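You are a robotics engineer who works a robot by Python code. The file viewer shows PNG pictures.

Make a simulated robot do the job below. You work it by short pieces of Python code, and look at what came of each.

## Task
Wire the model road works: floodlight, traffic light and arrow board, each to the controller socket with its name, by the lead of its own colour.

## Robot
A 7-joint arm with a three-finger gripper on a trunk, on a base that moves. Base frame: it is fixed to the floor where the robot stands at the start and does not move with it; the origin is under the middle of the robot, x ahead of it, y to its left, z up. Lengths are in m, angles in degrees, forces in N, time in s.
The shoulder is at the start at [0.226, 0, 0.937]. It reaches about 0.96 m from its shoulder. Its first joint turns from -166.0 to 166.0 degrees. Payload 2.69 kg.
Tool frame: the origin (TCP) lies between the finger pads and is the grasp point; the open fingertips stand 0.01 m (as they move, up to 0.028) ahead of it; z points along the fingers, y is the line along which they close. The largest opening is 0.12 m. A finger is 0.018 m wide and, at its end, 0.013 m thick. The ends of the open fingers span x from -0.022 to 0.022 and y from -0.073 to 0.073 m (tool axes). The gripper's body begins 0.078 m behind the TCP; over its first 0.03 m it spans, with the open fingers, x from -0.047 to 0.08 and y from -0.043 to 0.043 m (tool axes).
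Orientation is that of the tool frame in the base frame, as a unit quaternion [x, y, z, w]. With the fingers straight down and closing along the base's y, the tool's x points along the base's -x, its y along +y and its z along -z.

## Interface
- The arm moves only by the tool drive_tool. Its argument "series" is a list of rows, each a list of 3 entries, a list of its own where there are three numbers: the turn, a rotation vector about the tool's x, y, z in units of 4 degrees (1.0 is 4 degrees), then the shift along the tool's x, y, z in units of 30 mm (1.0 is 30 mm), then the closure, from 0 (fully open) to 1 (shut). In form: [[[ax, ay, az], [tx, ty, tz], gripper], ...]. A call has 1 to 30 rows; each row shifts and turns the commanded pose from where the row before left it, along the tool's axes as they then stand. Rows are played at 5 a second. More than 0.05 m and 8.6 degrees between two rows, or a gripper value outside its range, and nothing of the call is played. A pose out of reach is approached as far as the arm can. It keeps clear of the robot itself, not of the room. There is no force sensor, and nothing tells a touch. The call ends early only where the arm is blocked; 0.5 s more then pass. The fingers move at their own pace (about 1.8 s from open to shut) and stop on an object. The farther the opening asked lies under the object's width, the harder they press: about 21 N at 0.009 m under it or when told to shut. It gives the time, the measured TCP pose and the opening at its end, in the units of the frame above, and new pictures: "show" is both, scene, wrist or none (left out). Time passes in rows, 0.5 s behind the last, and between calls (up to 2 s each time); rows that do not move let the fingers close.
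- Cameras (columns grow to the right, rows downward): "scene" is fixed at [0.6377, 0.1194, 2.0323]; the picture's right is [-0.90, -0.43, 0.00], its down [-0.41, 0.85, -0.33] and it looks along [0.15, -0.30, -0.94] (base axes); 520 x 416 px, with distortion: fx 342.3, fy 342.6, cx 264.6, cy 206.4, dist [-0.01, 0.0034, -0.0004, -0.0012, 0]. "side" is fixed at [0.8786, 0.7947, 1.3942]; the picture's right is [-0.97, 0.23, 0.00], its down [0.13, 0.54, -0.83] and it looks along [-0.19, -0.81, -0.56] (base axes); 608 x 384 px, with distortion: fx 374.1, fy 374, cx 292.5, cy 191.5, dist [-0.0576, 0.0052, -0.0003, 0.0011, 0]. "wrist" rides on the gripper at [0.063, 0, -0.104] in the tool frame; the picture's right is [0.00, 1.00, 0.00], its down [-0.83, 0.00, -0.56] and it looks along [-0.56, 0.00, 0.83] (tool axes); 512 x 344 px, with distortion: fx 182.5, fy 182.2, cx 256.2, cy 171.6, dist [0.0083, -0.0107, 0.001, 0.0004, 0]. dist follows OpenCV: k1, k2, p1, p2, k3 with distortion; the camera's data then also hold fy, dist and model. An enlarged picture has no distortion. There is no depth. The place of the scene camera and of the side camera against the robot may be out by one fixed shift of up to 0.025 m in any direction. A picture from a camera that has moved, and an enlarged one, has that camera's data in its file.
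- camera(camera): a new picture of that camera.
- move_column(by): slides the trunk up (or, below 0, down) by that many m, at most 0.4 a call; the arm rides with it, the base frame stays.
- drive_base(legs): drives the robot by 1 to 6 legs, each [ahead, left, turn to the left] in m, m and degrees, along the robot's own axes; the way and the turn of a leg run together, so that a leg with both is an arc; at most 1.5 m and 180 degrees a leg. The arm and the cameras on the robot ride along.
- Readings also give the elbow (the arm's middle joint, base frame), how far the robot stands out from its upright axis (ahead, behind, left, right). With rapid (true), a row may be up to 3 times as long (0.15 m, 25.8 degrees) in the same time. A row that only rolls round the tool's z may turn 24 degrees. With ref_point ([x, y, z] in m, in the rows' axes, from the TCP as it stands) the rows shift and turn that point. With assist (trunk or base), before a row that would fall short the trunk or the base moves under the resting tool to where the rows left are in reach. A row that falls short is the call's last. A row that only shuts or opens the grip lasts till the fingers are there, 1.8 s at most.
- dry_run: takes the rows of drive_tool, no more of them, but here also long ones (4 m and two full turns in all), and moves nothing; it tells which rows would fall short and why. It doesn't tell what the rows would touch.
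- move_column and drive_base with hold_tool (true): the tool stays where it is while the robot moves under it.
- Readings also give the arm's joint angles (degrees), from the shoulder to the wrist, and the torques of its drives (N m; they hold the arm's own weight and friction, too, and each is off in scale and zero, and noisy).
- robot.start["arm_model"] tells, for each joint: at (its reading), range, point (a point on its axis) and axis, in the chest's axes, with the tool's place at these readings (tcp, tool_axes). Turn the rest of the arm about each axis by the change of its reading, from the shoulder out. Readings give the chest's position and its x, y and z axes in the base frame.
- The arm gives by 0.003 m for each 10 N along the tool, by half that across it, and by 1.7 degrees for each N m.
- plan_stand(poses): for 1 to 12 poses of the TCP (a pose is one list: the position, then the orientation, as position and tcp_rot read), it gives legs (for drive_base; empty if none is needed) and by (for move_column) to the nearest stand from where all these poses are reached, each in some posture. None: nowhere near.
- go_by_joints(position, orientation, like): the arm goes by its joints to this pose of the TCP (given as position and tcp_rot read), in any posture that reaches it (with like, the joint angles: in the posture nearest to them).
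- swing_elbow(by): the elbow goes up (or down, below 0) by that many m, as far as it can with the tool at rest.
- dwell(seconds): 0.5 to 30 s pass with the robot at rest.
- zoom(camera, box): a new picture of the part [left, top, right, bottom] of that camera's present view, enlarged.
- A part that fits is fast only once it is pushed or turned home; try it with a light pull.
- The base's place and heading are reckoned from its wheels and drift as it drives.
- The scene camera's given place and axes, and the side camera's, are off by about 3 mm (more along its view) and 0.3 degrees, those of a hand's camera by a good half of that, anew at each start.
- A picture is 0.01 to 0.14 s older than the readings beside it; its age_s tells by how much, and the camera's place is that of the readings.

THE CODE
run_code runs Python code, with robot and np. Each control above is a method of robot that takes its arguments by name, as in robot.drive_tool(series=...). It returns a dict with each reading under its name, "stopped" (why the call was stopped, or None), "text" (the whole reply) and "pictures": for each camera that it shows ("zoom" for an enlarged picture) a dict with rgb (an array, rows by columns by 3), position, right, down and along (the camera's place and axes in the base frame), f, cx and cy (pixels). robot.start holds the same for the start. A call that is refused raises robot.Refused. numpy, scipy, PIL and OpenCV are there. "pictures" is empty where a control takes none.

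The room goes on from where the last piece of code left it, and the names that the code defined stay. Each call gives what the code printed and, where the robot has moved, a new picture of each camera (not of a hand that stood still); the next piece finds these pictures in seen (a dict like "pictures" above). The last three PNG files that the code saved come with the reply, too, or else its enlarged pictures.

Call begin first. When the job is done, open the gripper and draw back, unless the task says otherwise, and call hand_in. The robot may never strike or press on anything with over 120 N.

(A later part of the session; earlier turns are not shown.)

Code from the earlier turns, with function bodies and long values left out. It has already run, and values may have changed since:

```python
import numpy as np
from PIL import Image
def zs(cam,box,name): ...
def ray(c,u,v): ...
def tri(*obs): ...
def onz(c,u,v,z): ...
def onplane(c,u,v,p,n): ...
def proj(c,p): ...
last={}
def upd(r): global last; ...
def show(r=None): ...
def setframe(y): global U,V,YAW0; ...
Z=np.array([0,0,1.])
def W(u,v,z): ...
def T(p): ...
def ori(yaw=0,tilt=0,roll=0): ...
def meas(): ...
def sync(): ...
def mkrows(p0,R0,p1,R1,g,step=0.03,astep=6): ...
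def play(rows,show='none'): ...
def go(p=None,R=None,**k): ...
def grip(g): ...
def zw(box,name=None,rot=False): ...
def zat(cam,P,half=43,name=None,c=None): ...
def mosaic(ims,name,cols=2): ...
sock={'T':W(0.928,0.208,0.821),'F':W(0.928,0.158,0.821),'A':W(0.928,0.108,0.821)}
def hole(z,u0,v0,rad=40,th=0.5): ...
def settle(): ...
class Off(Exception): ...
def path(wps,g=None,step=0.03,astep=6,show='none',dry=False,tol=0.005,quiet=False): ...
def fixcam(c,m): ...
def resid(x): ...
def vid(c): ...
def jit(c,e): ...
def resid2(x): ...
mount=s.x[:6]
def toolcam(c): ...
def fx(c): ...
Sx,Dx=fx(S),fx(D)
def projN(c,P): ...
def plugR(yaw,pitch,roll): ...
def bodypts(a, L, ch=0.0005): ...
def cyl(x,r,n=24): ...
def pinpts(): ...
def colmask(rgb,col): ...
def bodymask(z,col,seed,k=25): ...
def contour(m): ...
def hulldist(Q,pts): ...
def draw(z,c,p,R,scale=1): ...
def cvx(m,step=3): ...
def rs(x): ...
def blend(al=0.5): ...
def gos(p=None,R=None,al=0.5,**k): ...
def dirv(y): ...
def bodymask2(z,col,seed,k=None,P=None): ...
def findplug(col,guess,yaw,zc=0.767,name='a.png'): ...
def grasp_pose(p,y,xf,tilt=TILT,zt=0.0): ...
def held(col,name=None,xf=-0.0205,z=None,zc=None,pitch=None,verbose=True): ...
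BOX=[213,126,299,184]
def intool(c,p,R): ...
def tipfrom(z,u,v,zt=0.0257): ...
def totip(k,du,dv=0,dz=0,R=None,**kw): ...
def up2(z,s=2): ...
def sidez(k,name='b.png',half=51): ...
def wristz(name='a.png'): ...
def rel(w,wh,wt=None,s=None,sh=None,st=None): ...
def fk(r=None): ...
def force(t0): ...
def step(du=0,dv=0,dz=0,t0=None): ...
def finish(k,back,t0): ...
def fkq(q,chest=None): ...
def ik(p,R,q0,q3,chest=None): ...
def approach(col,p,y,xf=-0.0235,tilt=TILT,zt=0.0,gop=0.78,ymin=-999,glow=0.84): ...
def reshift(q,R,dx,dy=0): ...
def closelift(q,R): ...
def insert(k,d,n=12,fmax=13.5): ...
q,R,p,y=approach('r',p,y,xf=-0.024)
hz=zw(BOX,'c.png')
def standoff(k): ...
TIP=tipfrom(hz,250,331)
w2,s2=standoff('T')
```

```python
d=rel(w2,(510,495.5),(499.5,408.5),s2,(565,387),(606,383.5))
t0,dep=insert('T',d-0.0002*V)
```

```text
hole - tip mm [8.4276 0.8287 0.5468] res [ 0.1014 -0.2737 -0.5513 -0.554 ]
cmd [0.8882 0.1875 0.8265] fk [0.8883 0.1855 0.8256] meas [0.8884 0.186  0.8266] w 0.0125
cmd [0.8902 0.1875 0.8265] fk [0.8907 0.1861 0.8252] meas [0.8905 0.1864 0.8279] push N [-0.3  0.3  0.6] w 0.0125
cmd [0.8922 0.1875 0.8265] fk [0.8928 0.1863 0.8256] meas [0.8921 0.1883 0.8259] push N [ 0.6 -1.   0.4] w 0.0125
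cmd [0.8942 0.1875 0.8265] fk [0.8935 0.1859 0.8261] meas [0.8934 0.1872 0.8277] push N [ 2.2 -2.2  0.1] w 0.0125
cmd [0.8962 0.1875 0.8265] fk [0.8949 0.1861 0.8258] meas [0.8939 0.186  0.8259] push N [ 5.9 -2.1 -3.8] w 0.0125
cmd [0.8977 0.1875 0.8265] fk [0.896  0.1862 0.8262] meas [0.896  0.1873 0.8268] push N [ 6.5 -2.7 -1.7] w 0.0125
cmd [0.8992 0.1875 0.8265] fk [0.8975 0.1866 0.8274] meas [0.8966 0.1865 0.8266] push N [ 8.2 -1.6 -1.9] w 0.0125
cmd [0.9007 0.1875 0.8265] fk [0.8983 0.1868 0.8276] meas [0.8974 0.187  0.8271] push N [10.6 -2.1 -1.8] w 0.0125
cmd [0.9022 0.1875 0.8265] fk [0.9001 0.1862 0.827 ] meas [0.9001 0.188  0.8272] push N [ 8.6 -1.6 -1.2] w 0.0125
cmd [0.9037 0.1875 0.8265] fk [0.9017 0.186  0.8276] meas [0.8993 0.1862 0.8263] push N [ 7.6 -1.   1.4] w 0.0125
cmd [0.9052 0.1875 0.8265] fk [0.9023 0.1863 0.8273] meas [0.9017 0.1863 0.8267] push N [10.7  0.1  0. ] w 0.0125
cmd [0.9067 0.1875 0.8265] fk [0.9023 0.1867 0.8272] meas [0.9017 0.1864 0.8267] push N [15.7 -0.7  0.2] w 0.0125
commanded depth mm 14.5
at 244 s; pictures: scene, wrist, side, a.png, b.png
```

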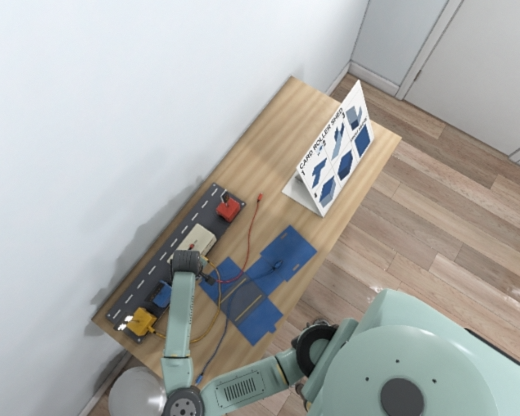

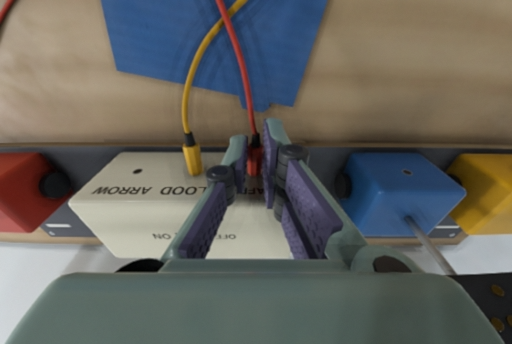

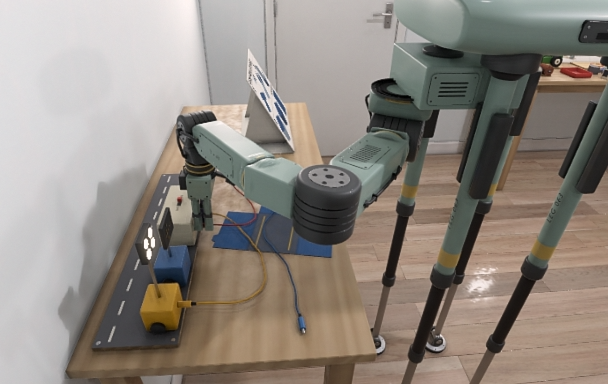

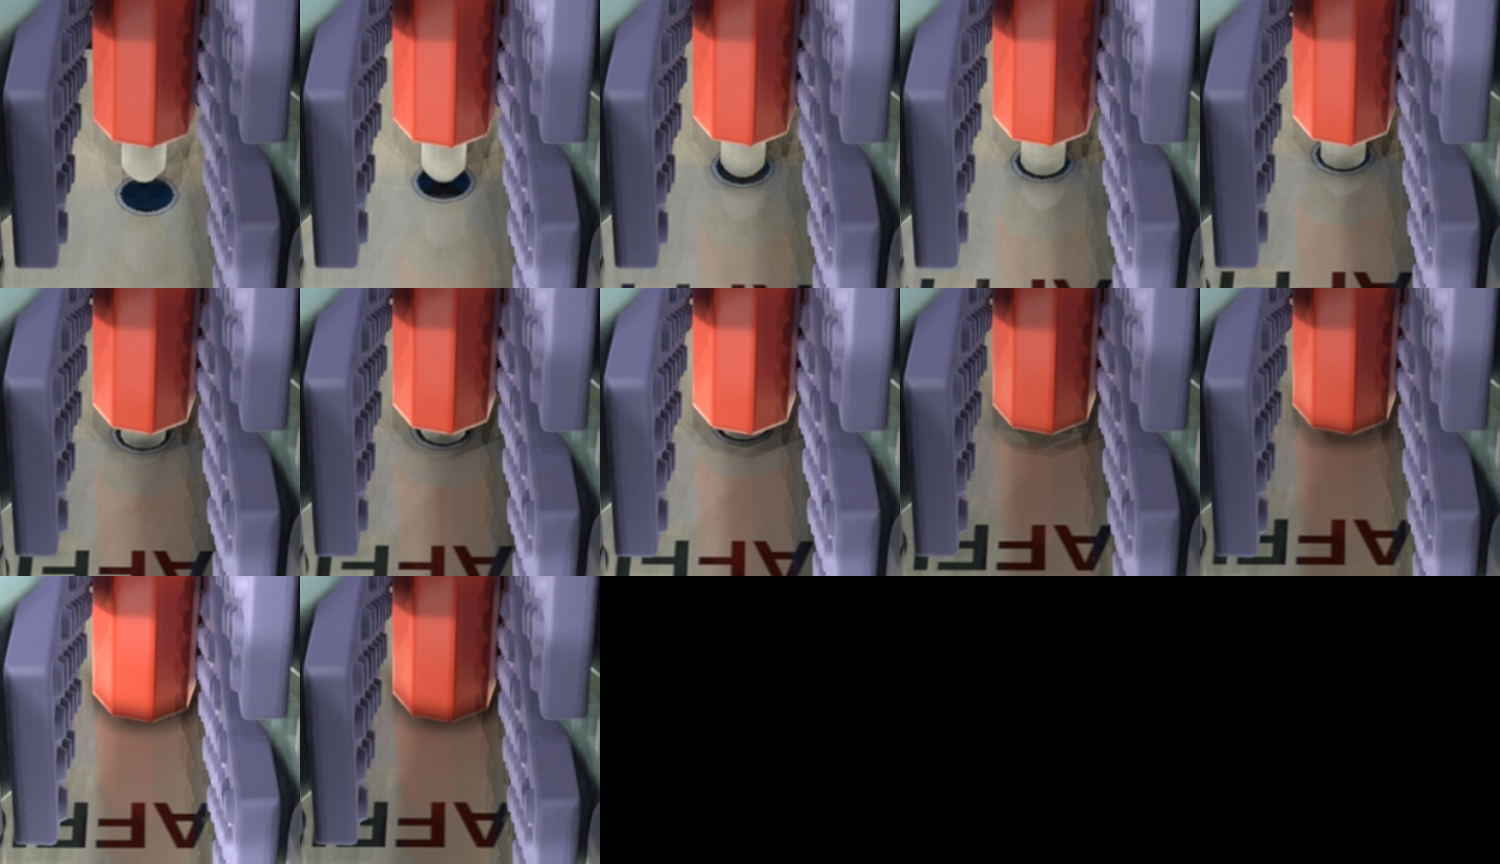

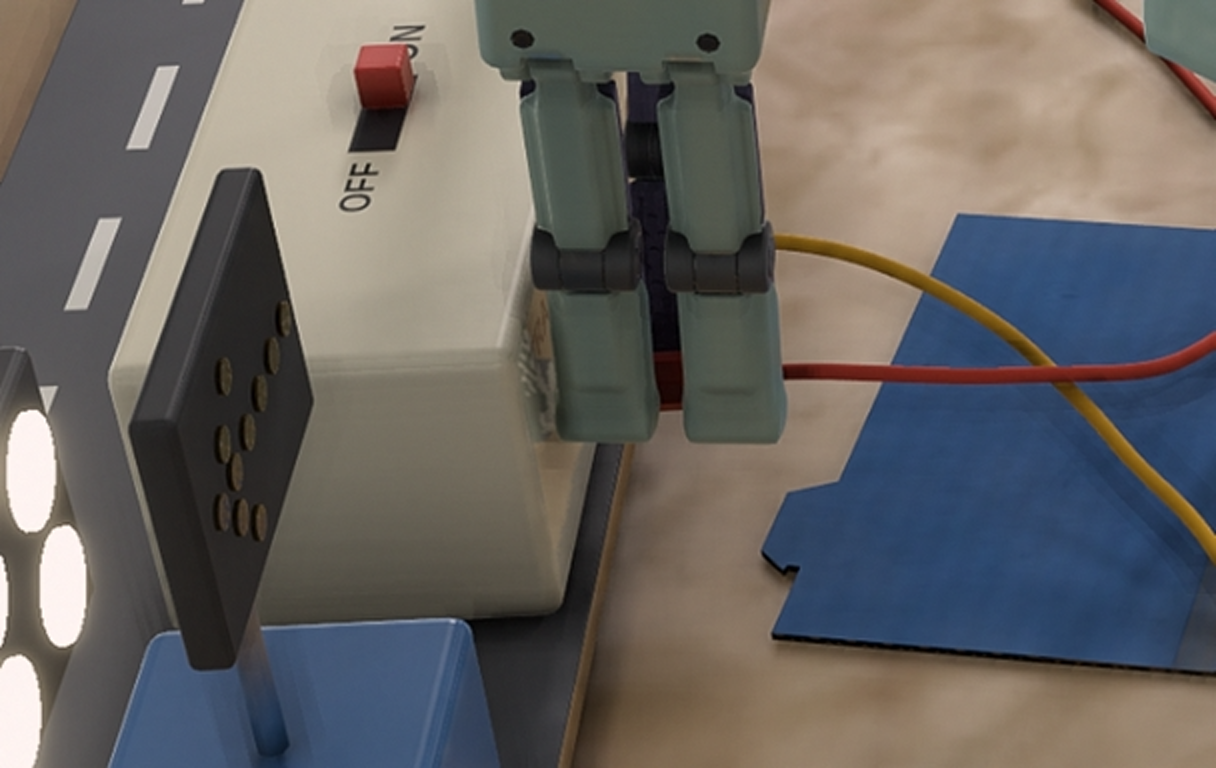

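```python
s4=finish('T',0.0055,t0)
gos(W(0.86,0.17,0.90),ori(0,5))
g0=onz(Sx,260,198,0.767); print(T(g0))
gos(W(0.86,-0.05,0.90),ori(-50,5),step=0.04)
gos(W(0.885,-0.15,0.87),ori(-55,5))
p,y=findplug('r',g0,-75,name='c.png')
q,R=grasp_pose(p,y,-0.0235); print(ik(q,R,np.array(last['joint angles'])+[0,0,0,0,0,0,25],97))
```

```text
cmd [0.9012 0.1875 0.8265] fk [0.9026 0.1864 0.8263] meas [0.9015 0.1862 0.8262] push N [0.2 0.  1.9] w 0.0125
cmd [0.8995 0.1875 0.8265] fk [0.9018 0.1864 0.8256] meas [0.9021 0.1871 0.8259] push N [-3.6  0.6  2.4] w 0.0125
cmd [0.9057 0.1875 0.8265] fk [0.9021 0.187  0.8259] meas [0.9024 0.1871 0.8263] push N [ 8.7 -0.7  4.4] w 0.0125
cmd [0.9017 0.1875 0.8265] fk [0.9017 0.1871 0.8262] meas [0.9023 0.1871 0.8262] push N [2.1 0.6 4. ] w 0.0125
w 0.0242
at [0.8971 0.1869 0.8652] err mm [-0.6 -0.5 -1.3] deg [ 0.04  0.17 -0.18] w 0.0242 q [-62.1, 97.5, 82.5, 118.7, 84.0, 90.3, 122.9]
at [0.8602 0.1694 0.8996] err mm [ 0.2 -0.6 -0.4] deg [ 0.08 -0.28 -0.18] w 0.0242 q [-63.5, 100.1, 77.2, 124.7, 79.1, 92.2, 117.4]
[ 0.8957 -0.1772  0.767 ]
at [ 0.8609 -0.0484  0.8997] err mm [ 0.9  1.6 -0.3] deg [ 0.04 -0.39 -0.02] w 0.0242 q [-30.1, 100.0, 79.9, 113.4, 80.0, 91.0, 145.4]
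at [ 0.8844 -0.1526  0.8698] err mm [-0.6 -2.6 -0.2] deg [ 0.4   0.32 -0.07] w 0.0242 q [-13.1, 98.4, 85.7, 98.1, 83.4, 89.2, 149.5]
plug front [ 0.8988 -0.1965  0.767 ] yaw -77.8 rms 0.9
(array([ -9.9256,  97.3679,  97.    ,  94.5827,  83.6908,  77.513 ,
       173.9207]), np.float64(1.8133388921188657e-26), array([0.8154, 0.2001, 1.0665]))
at 255 s; pictures: scene, wrist, side, a.png, b.png, c.png
```

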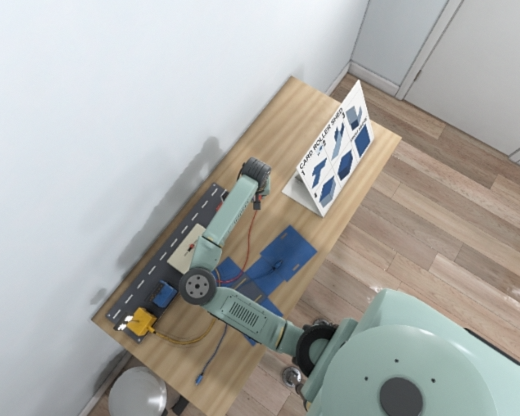

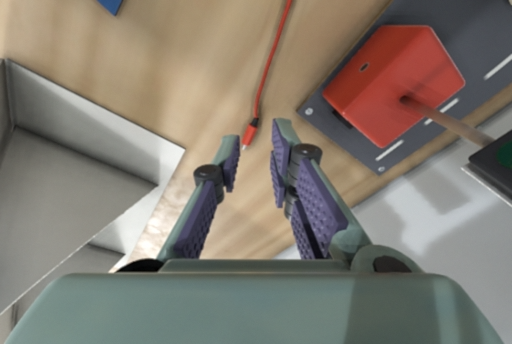

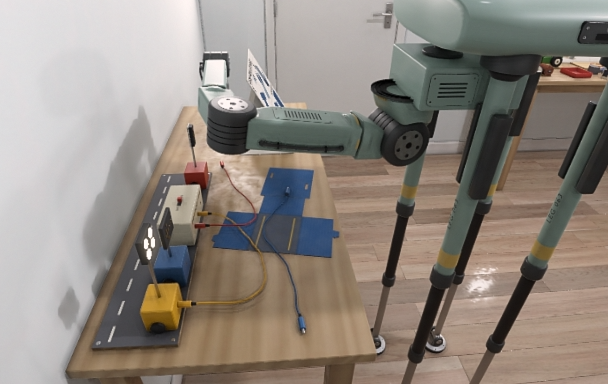

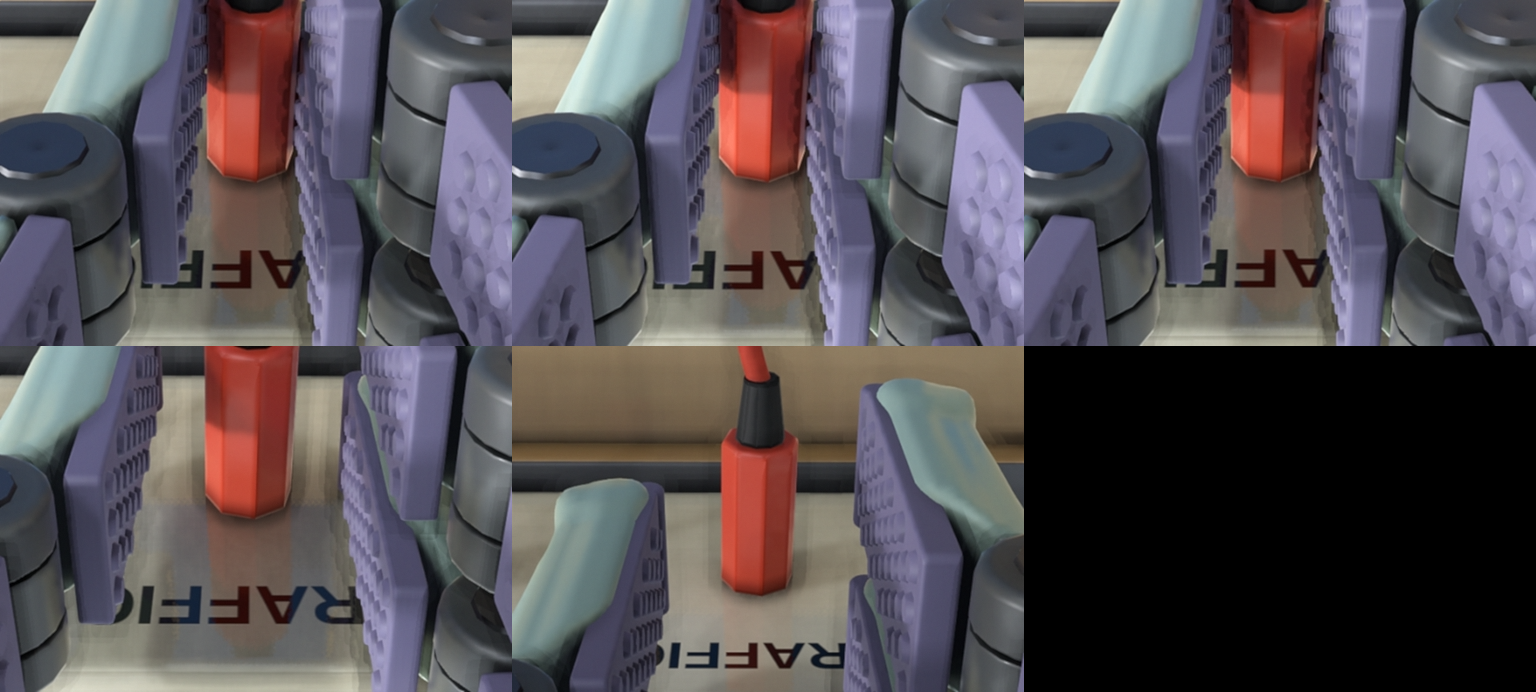

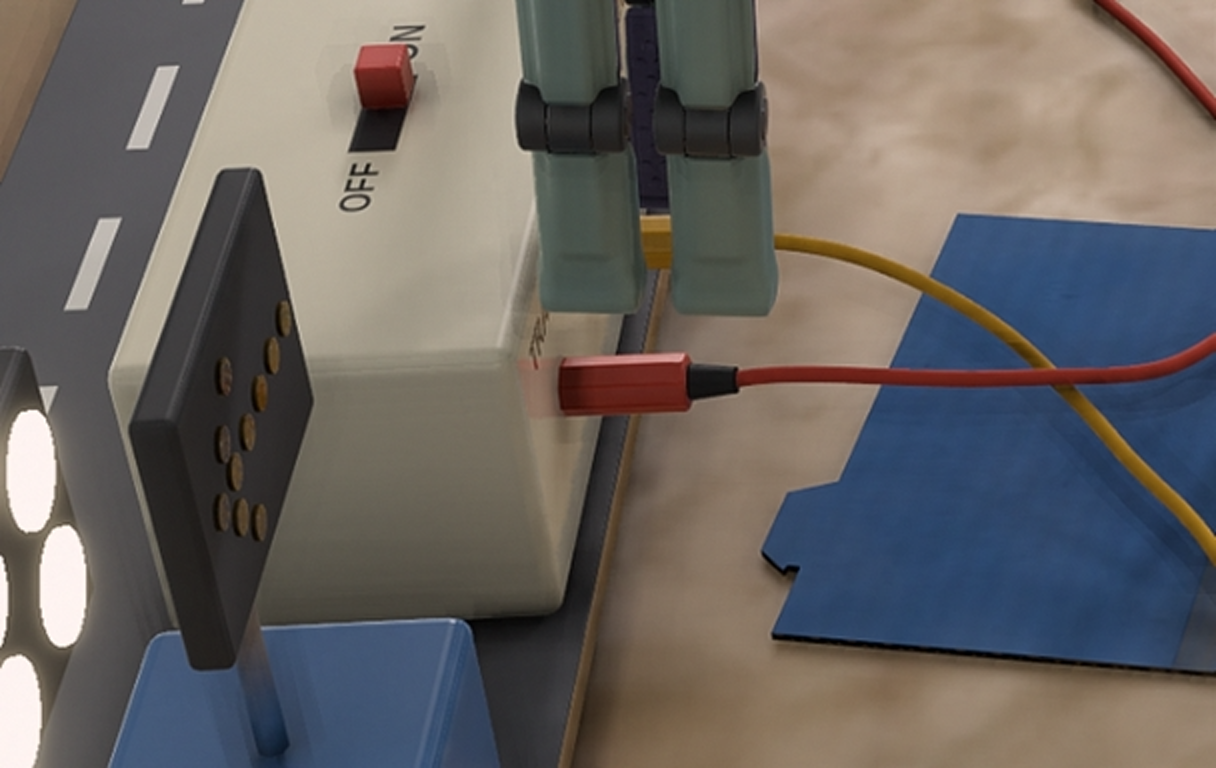

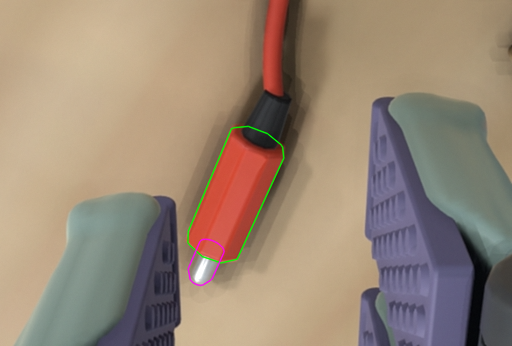

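```python
q,R,p,y=approach('r',p,y,xf=-0.024,ymin=-72,glow=0.83)
hz=zw(BOX,'b.png')
```

```text
at [ 0.8907 -0.1715  0.8392] err mm [-1.4 -0.1  0.1] deg [ 0.04 -0.01 -0.06] w 0.0261 q [-10.4, 95.2, 87.7, 94.8, 85.7, 87.0, 167.6]
at [ 0.8906 -0.1698  0.8039] err mm [-1.4  1.6 -1.2] deg [-0.05  0.06  0.01] w 0.0261 q [-10.6, 92.8, 90.4, 95.3, 88.3, 84.4, 167.3]
plug front [ 0.8995 -0.1956  0.767 ] yaw -77.8 rms 2.58
at [ 0.8929 -0.1723  0.802 ] err mm [ 0.3 -1.5  0.9] deg [-0.06  0.05 -0.07] w 0.0198 q [-10.6, 92.6, 90.7, 95.0, 88.6, 84.2, 167.5]
at [ 0.8942 -0.1694  0.793 ] err mm [ 1.7  1.4 -0.1] deg [ 0.04 -0.01 -0.06] w 0.0198 q [-10.6, 92.0, 91.3, 94.9, 89.2, 83.6, 167.7]
[-0.73, 18.31, -10.55, -0.05, 0.0, -0.19, 0.35]
at [ 0.8932 -0.1703  0.7904] err mm [0.7 0.5 0.3] deg [ 0.04 -0.    0.01] w 0.0198 q [-10.6, 91.8, 91.6, 95.0, 89.4, 83.4, 167.6]
[-0.15, 17.83, -10.47, 0.96, -0.02, -0.14, 0.3]
at [ 0.8934 -0.1705  0.7901] err mm [0.9 0.3 1.5] deg [-0.06  0.05 -0.07] w 0.0198 q [-10.6, 91.8, 91.6, 95.1, 89.5, 83.3, 167.5]
[-0.09, 18.42, -10.24, 0.44, -0.03, -0.08, 0.28]
at 261 s; pictures: scene, wrist, side, a.png, b.png
```

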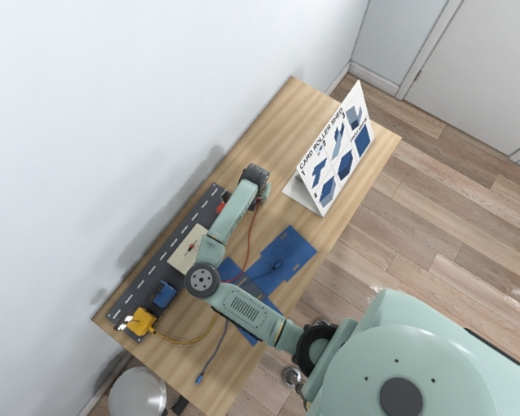

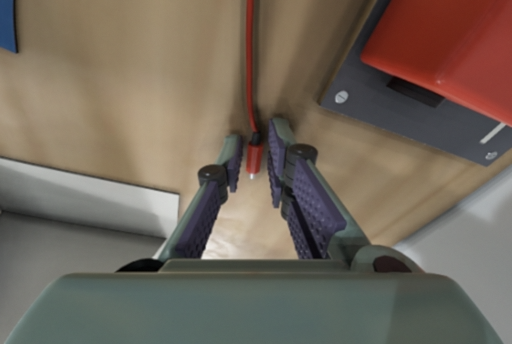

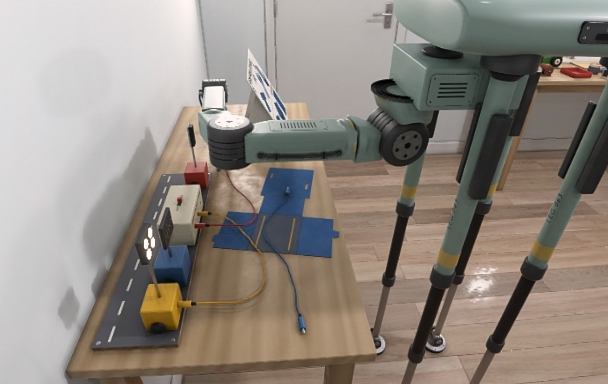

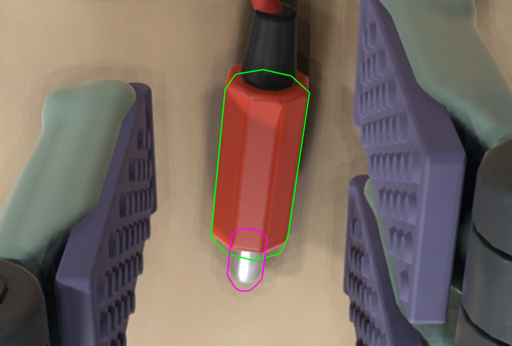

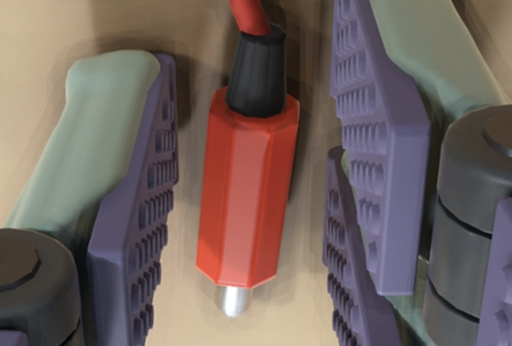

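```python
q=reshift(q-0.0005*Z,R,0.001,-0.0004)
closelift(q,R)
```

```text
at [ 0.8934 -0.1714  0.7908] err mm [ 1.6 -1.5  2.9] deg [-0.02 -0.1  -0.06] w 0.0198 q [-10.6, 91.8, 91.7, 95.2, 89.6, 83.2, 167.5]
[-0.67, 17.61, -8.85, 0.71, -0.19, 0.26, 0.25]
w 0.0122
0.0122 [-0.01, 17.78, -10.12, 0.9, -0.21, -0.25, 0.32]
at [ 0.8931 -0.1709  0.7936] err mm [ 1.3 -0.9  1. ] deg [-0.02 -0.1  -0.06] w 0.0122 q [-10.7, 92.0, 91.4, 95.2, 89.3, 83.5, 167.5]
at [ 0.8915 -0.1705  0.8302] err mm [-0.4 -0.6  1.6] deg [-0.02 -0.1  -0.06] w 0.0122 q [-10.6, 94.7, 88.6, 95.0, 86.4, 86.0, 167.6]
at 266 s; pictures: scene, wrist, side, a.png
```

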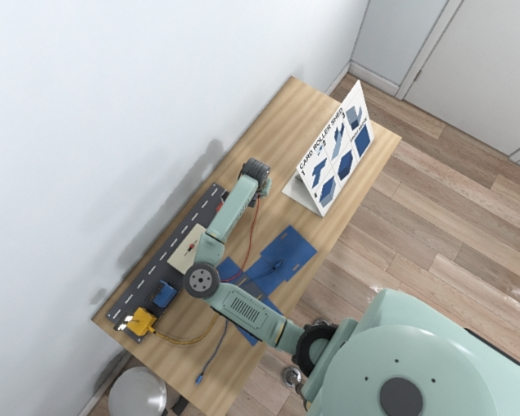

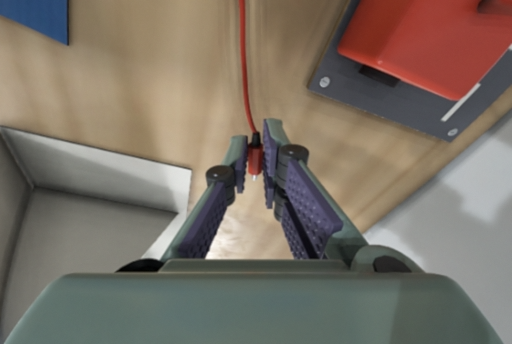

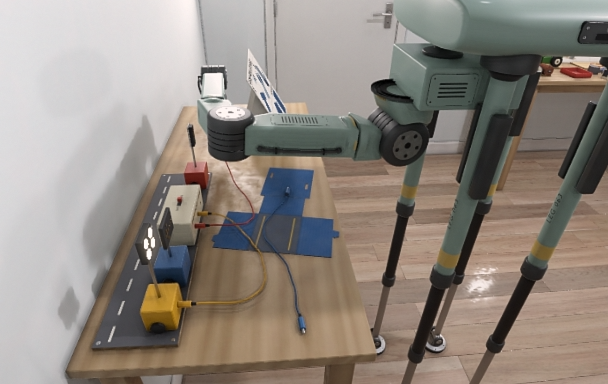

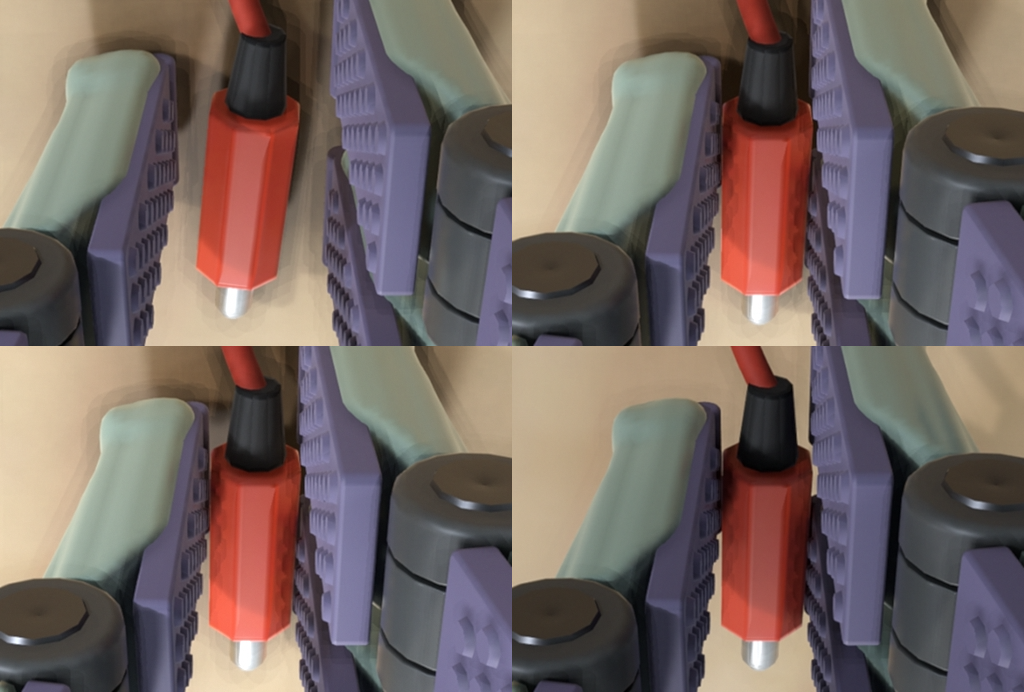

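```python
gos(W(0.86,-0.12,0.83),ori(-40,5),step=0.012,astep=4)
gos(W(0.865,-0.0635,0.828),ori(0,5),step=0.012,astep=4)
hz=zw(BOX,'c.png')
TIP=tipfrom(hz,248,325); print(TIP*1000)
w2,s2=standoff('r')
```

```text
at [ 0.8607 -0.1197  0.8309] err mm [0.7 0.3 0.9] deg [-0.22  0.02  0.02] w 0.0122 q [-18.6, 96.0, 88.6, 108.1, 87.6, 86.0, 130.4]
at [ 0.8648 -0.0628  0.8303] err mm [-0.2  0.7  2.3] deg [-0.06 -0.06  0.04] w 0.0122 q [-25.7, 98.1, 89.7, 113.3, 87.4, 86.7, 92.4]
[-32.8255  -0.3741  25.7   ]
at [ 0.8721 -0.0631  0.8262] err mm [-1.2 -0.   0.2] deg [ 0.06 -0.28  0.28] w 0.0122 q [-25.3, 98.0, 90.3, 112.0, 87.9, 86.5, 92.8]
at [ 0.8864 -0.0627  0.8248] err mm [ 1.1  0.4 -1.2] deg [ 0.06 -0.28  0.28] w 0.0122 q [-24.8, 97.9, 90.6, 109.4, 88.0, 86.5, 94.9]
[502.3123 460.0891] [496.     396.6014]
at 274 s; pictures: scene, wrist, side, c.png, a.png, b.png
```

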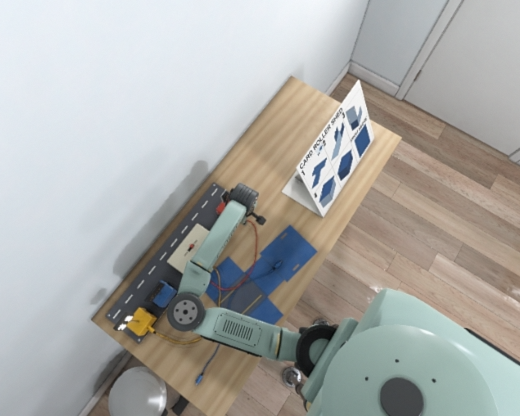

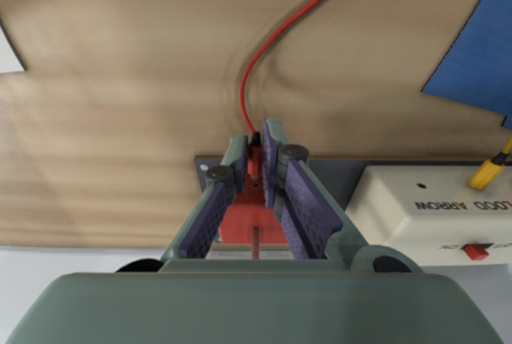

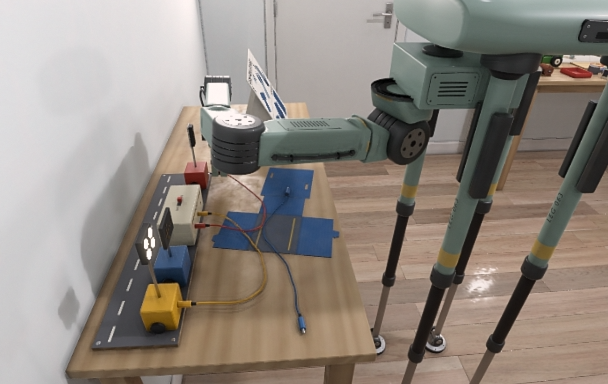

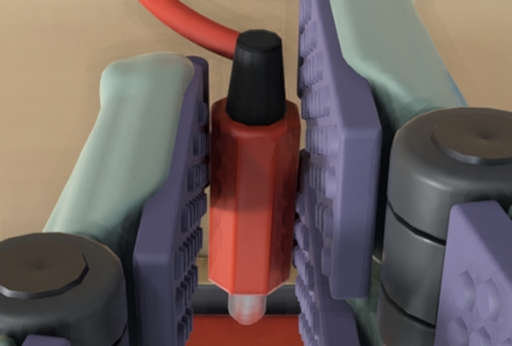

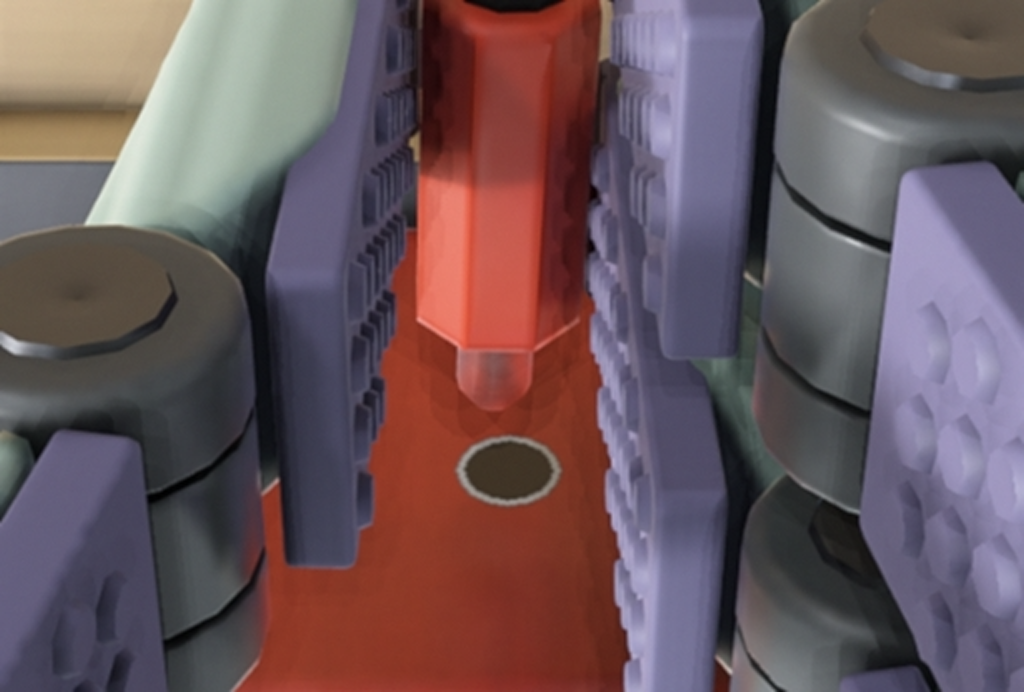

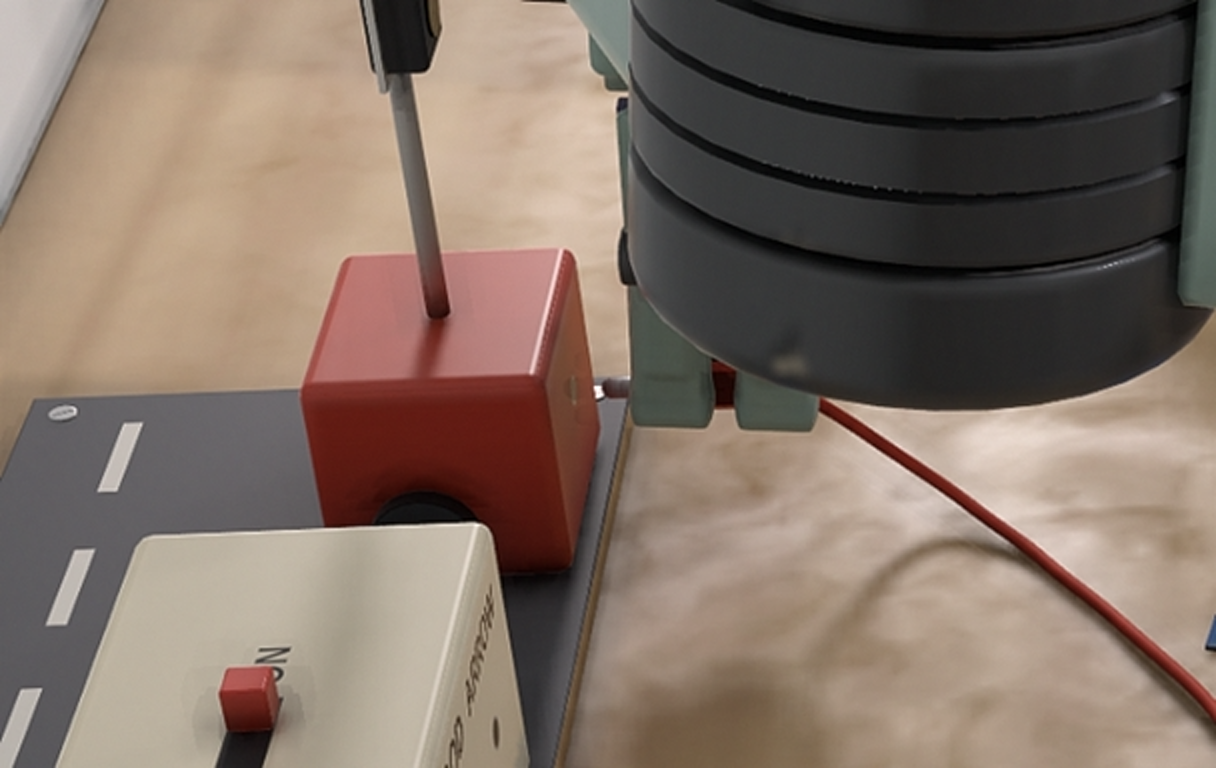

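```python
d=rel(w2,(508,471),(494.5,396),s2,(573,389),(603,387))
rel(w2,(508,471),(494.5,396))
t0,dep=insert('r',d-0.0002*V)
```

```text
hole - tip mm [7.3317 1.0279 0.3535] res [-0.0005  0.0017  0.0042  0.0038]
hole - tip mm [7.2869 1.0281 0.4007] res [0. 0. 0.]
cmd [ 0.8886 -0.0623  0.8264] fk [ 0.8899 -0.0629  0.8255] meas [ 0.8897 -0.0625  0.8258] w 0.0122
cmd [ 0.8906 -0.0623  0.8264] fk [ 0.8914 -0.0633  0.8258] meas [ 0.892  -0.0632  0.8269] push N [-0.3  0.5  0.7] w 0.0122
cmd [ 0.8926 -0.0623  0.8264] fk [ 0.8933 -0.0629  0.8261] meas [ 0.8927 -0.0629  0.8262] push N [0.1 0.2 0.5] w 0.0122
cmd [ 0.8946 -0.0623  0.8264] fk [ 0.8949 -0.0624  0.8257] meas [ 0.8951 -0.0626  0.8267] push N [ 1.5 -0.7  0.9] w 0.0122
cmd [ 0.8966 -0.0623  0.8264] fk [ 0.8961 -0.063   0.8261] meas [ 0.896  -0.0615  0.8263] push N [ 4.1 -1.1  0.7] w 0.0122
cmd [ 0.8981 -0.0623  0.8264] fk [ 0.8972 -0.063   0.8258] meas [ 0.8977 -0.0623  0.8265] push N [ 4.9 -1.6  1. ] w 0.0122
cmd [ 0.8996 -0.0623  0.8264] fk [ 0.898  -0.0624  0.826 ] meas [ 0.8982 -0.0624  0.8266] push N [ 7.  -1.3  1.3] w 0.0122
cmd [ 0.9011 -0.0623  0.8264] fk [ 0.8988 -0.0626  0.8262] meas [ 0.8986 -0.0617  0.8264] push N [ 8.7 -0.3  1.5] w 0.0122
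cmd [ 0.9026 -0.0623  0.8264] fk [ 0.9007 -0.0625  0.8259] meas [ 0.9009 -0.0623  0.8261] push N [ 7.4 -0.1  1.9] w 0.0122
cmd [ 0.9041 -0.0623  0.8264] fk [ 0.9019 -0.0634  0.8261] meas [ 0.9024 -0.0627  0.8257] push N [ 7.6 -0.4  1.2] w 0.0122
cmd [ 0.9056 -0.0623  0.8264] fk [ 0.9028 -0.0631  0.8258] meas [ 0.9037 -0.0627  0.8264] push N [8.7 0.1 2.5] w 0.0122
cmd [ 0.9071 -0.0623  0.8264] fk [ 0.9029 -0.0639  0.8268] meas [ 0.9038 -0.0628  0.8265] push N [12.2 -1.7  1. ] w 0.0122
cmd [ 0.9086 -0.0623  0.8264] fk [ 0.9036 -0.0637  0.8269] meas [ 0.9038 -0.0628  0.8265] push N [14.4 -0.3  1.1] w 0.0122
commanded depth mm 16.0
at 280 s; pictures: scene, wrist, side, a.png, b.png
```

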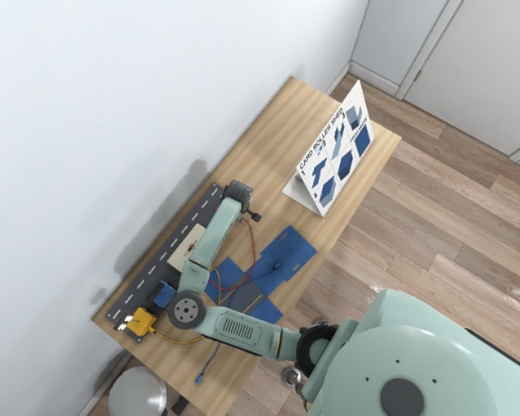

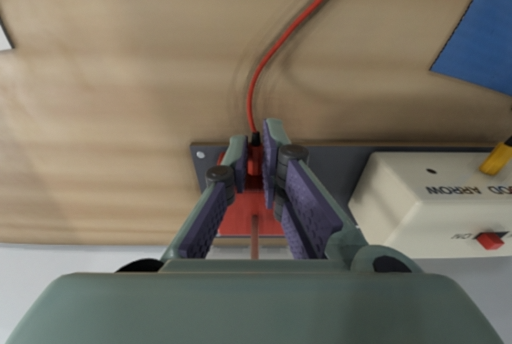

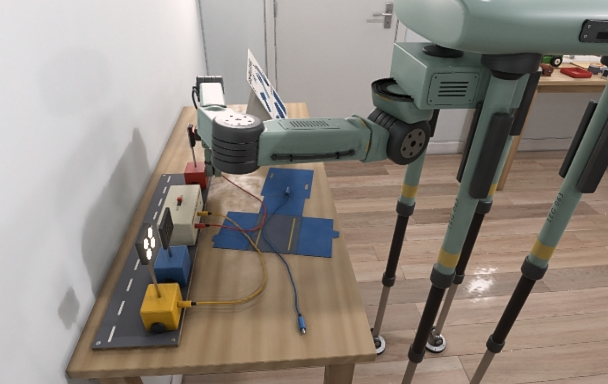

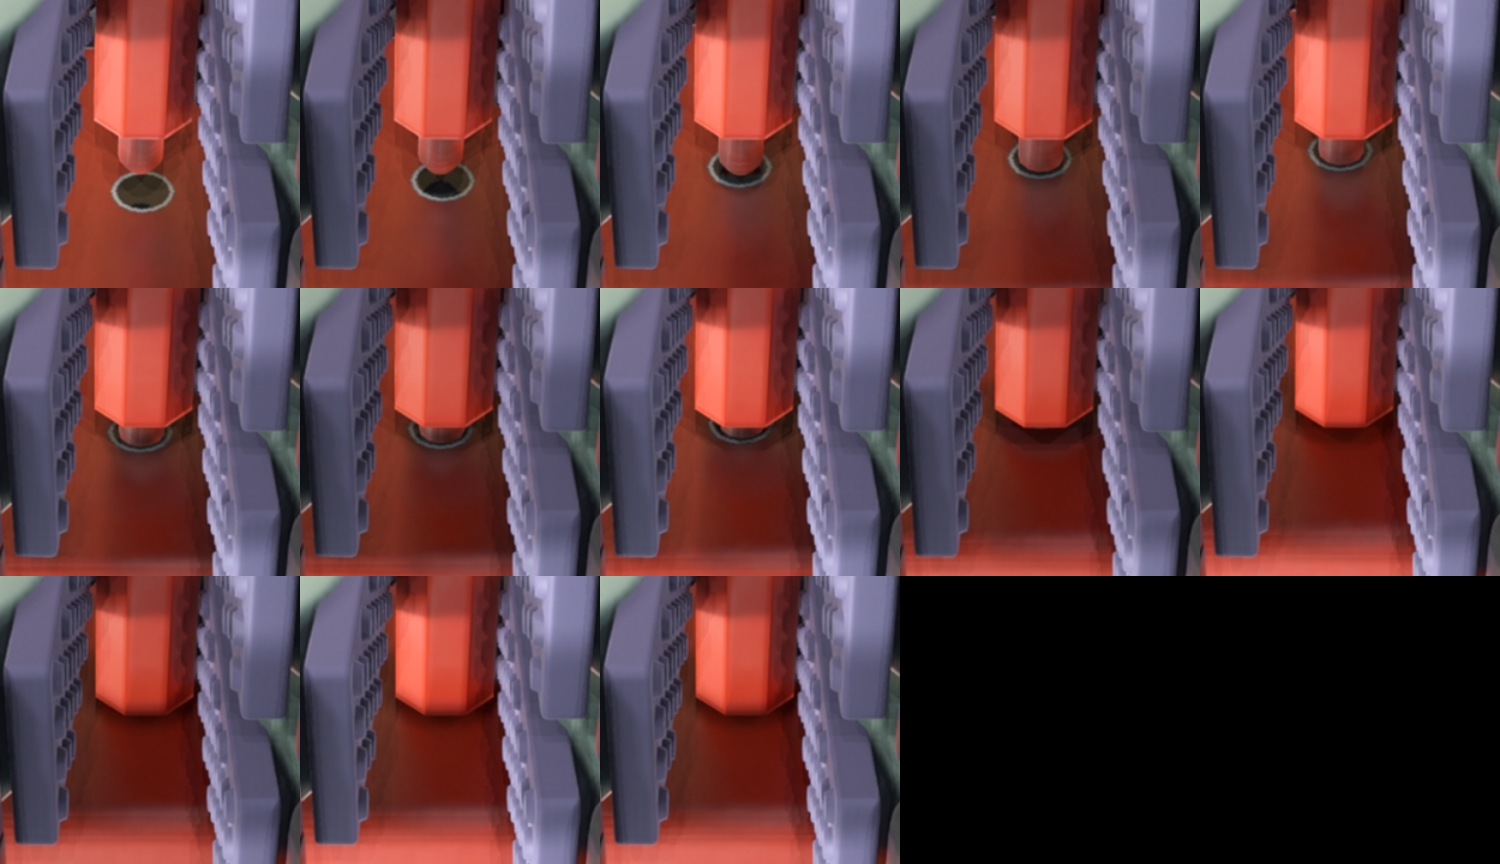

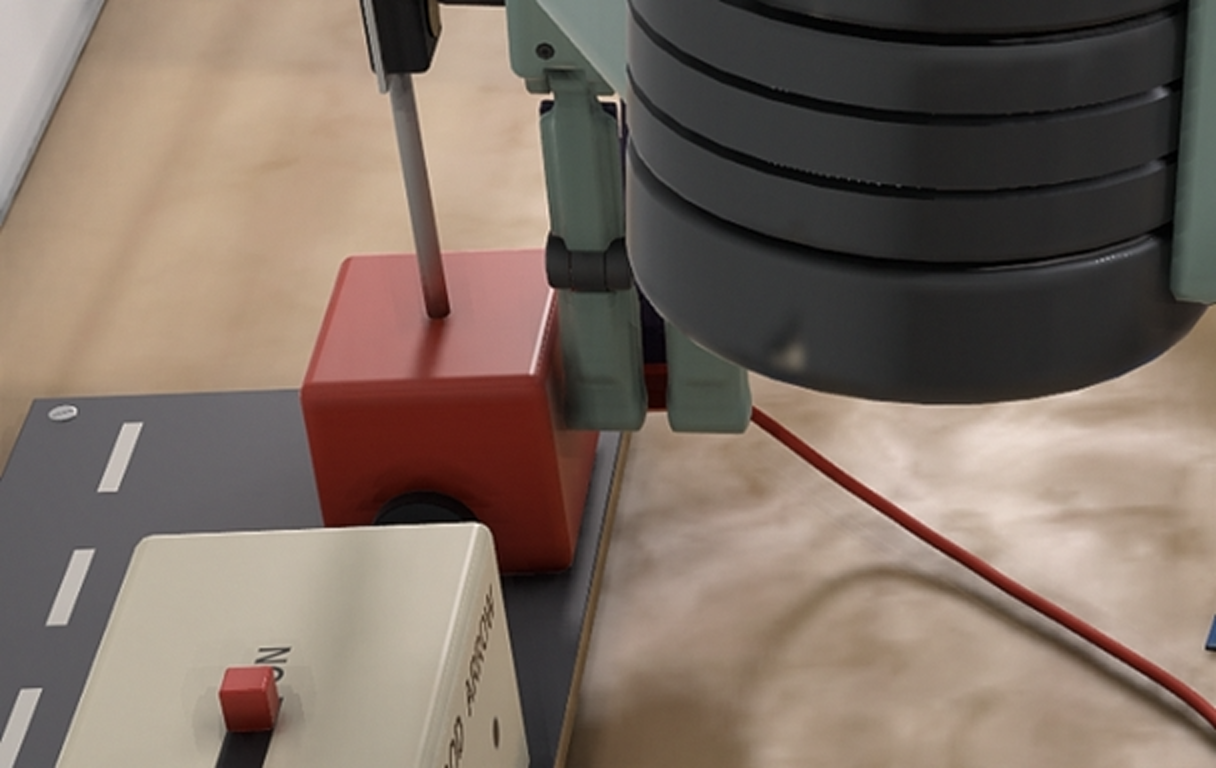

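```python
s4=finish('r',0.0058,t0)
gos(W(0.86,-0.05,0.90),ori(0,5))
zs('side',[160,110,260,200],'b.png')
gos(W(0.76,0.12,0.93),ori(0,0),g=0.4)
ov=zw([126,20,386,195]); Image.fromarray(up2(ov)).save('c.png')
```

```text
cmd [ 0.9028 -0.0623  0.8264] fk [ 0.9035 -0.0626  0.8269] meas [ 0.9037 -0.0628  0.8262] push N [2.5 1.8 1.8] w 0.0122
cmd [ 0.9011 -0.0623  0.8264] fk [ 0.903  -0.063   0.8267] meas [ 0.9035 -0.0627  0.8261] push N [-2.4  3.7  5.3] w 0.0122
cmd [ 0.9076 -0.0623  0.8264] fk [ 0.9031 -0.0623  0.8273] meas [ 0.9039 -0.063   0.8264] push N [12.6  2.3  1.5] w 0.0122
cmd [ 0.9033 -0.0623  0.8264] fk [ 0.9026 -0.0628  0.8269] meas [ 0.9038 -0.063   0.8263] push N [4.9 1.5 2.8] w 0.0122
w 0.0242
at [ 0.9013 -0.0624  0.8664] err mm [ 1.9 -0.1  0. ] deg [0.27 0.08 0.17] w 0.0245 q [-24.5, 100.4, 86.7, 105.5, 84.0, 90.0, 98.5]
at [ 0.8597 -0.0489  0.9008] err mm [-0.3  1.1  0.8] deg [-0.17 -0.19  0.04] w 0.0245 q [-28.4, 103.2, 81.7, 113.2, 79.8, 91.8, 94.0]
at [0.7615 0.1197 0.9288] err mm [ 1.5 -0.3 -1.2] deg [-0.21 -0.25  0.05] w 0.0722 q [-60.3, 99.8, 68.0, 135.7, 67.4, 97.6, 101.1]
at 290 s; pictures: scene, wrist, side, a.png, b.png, c.png
```

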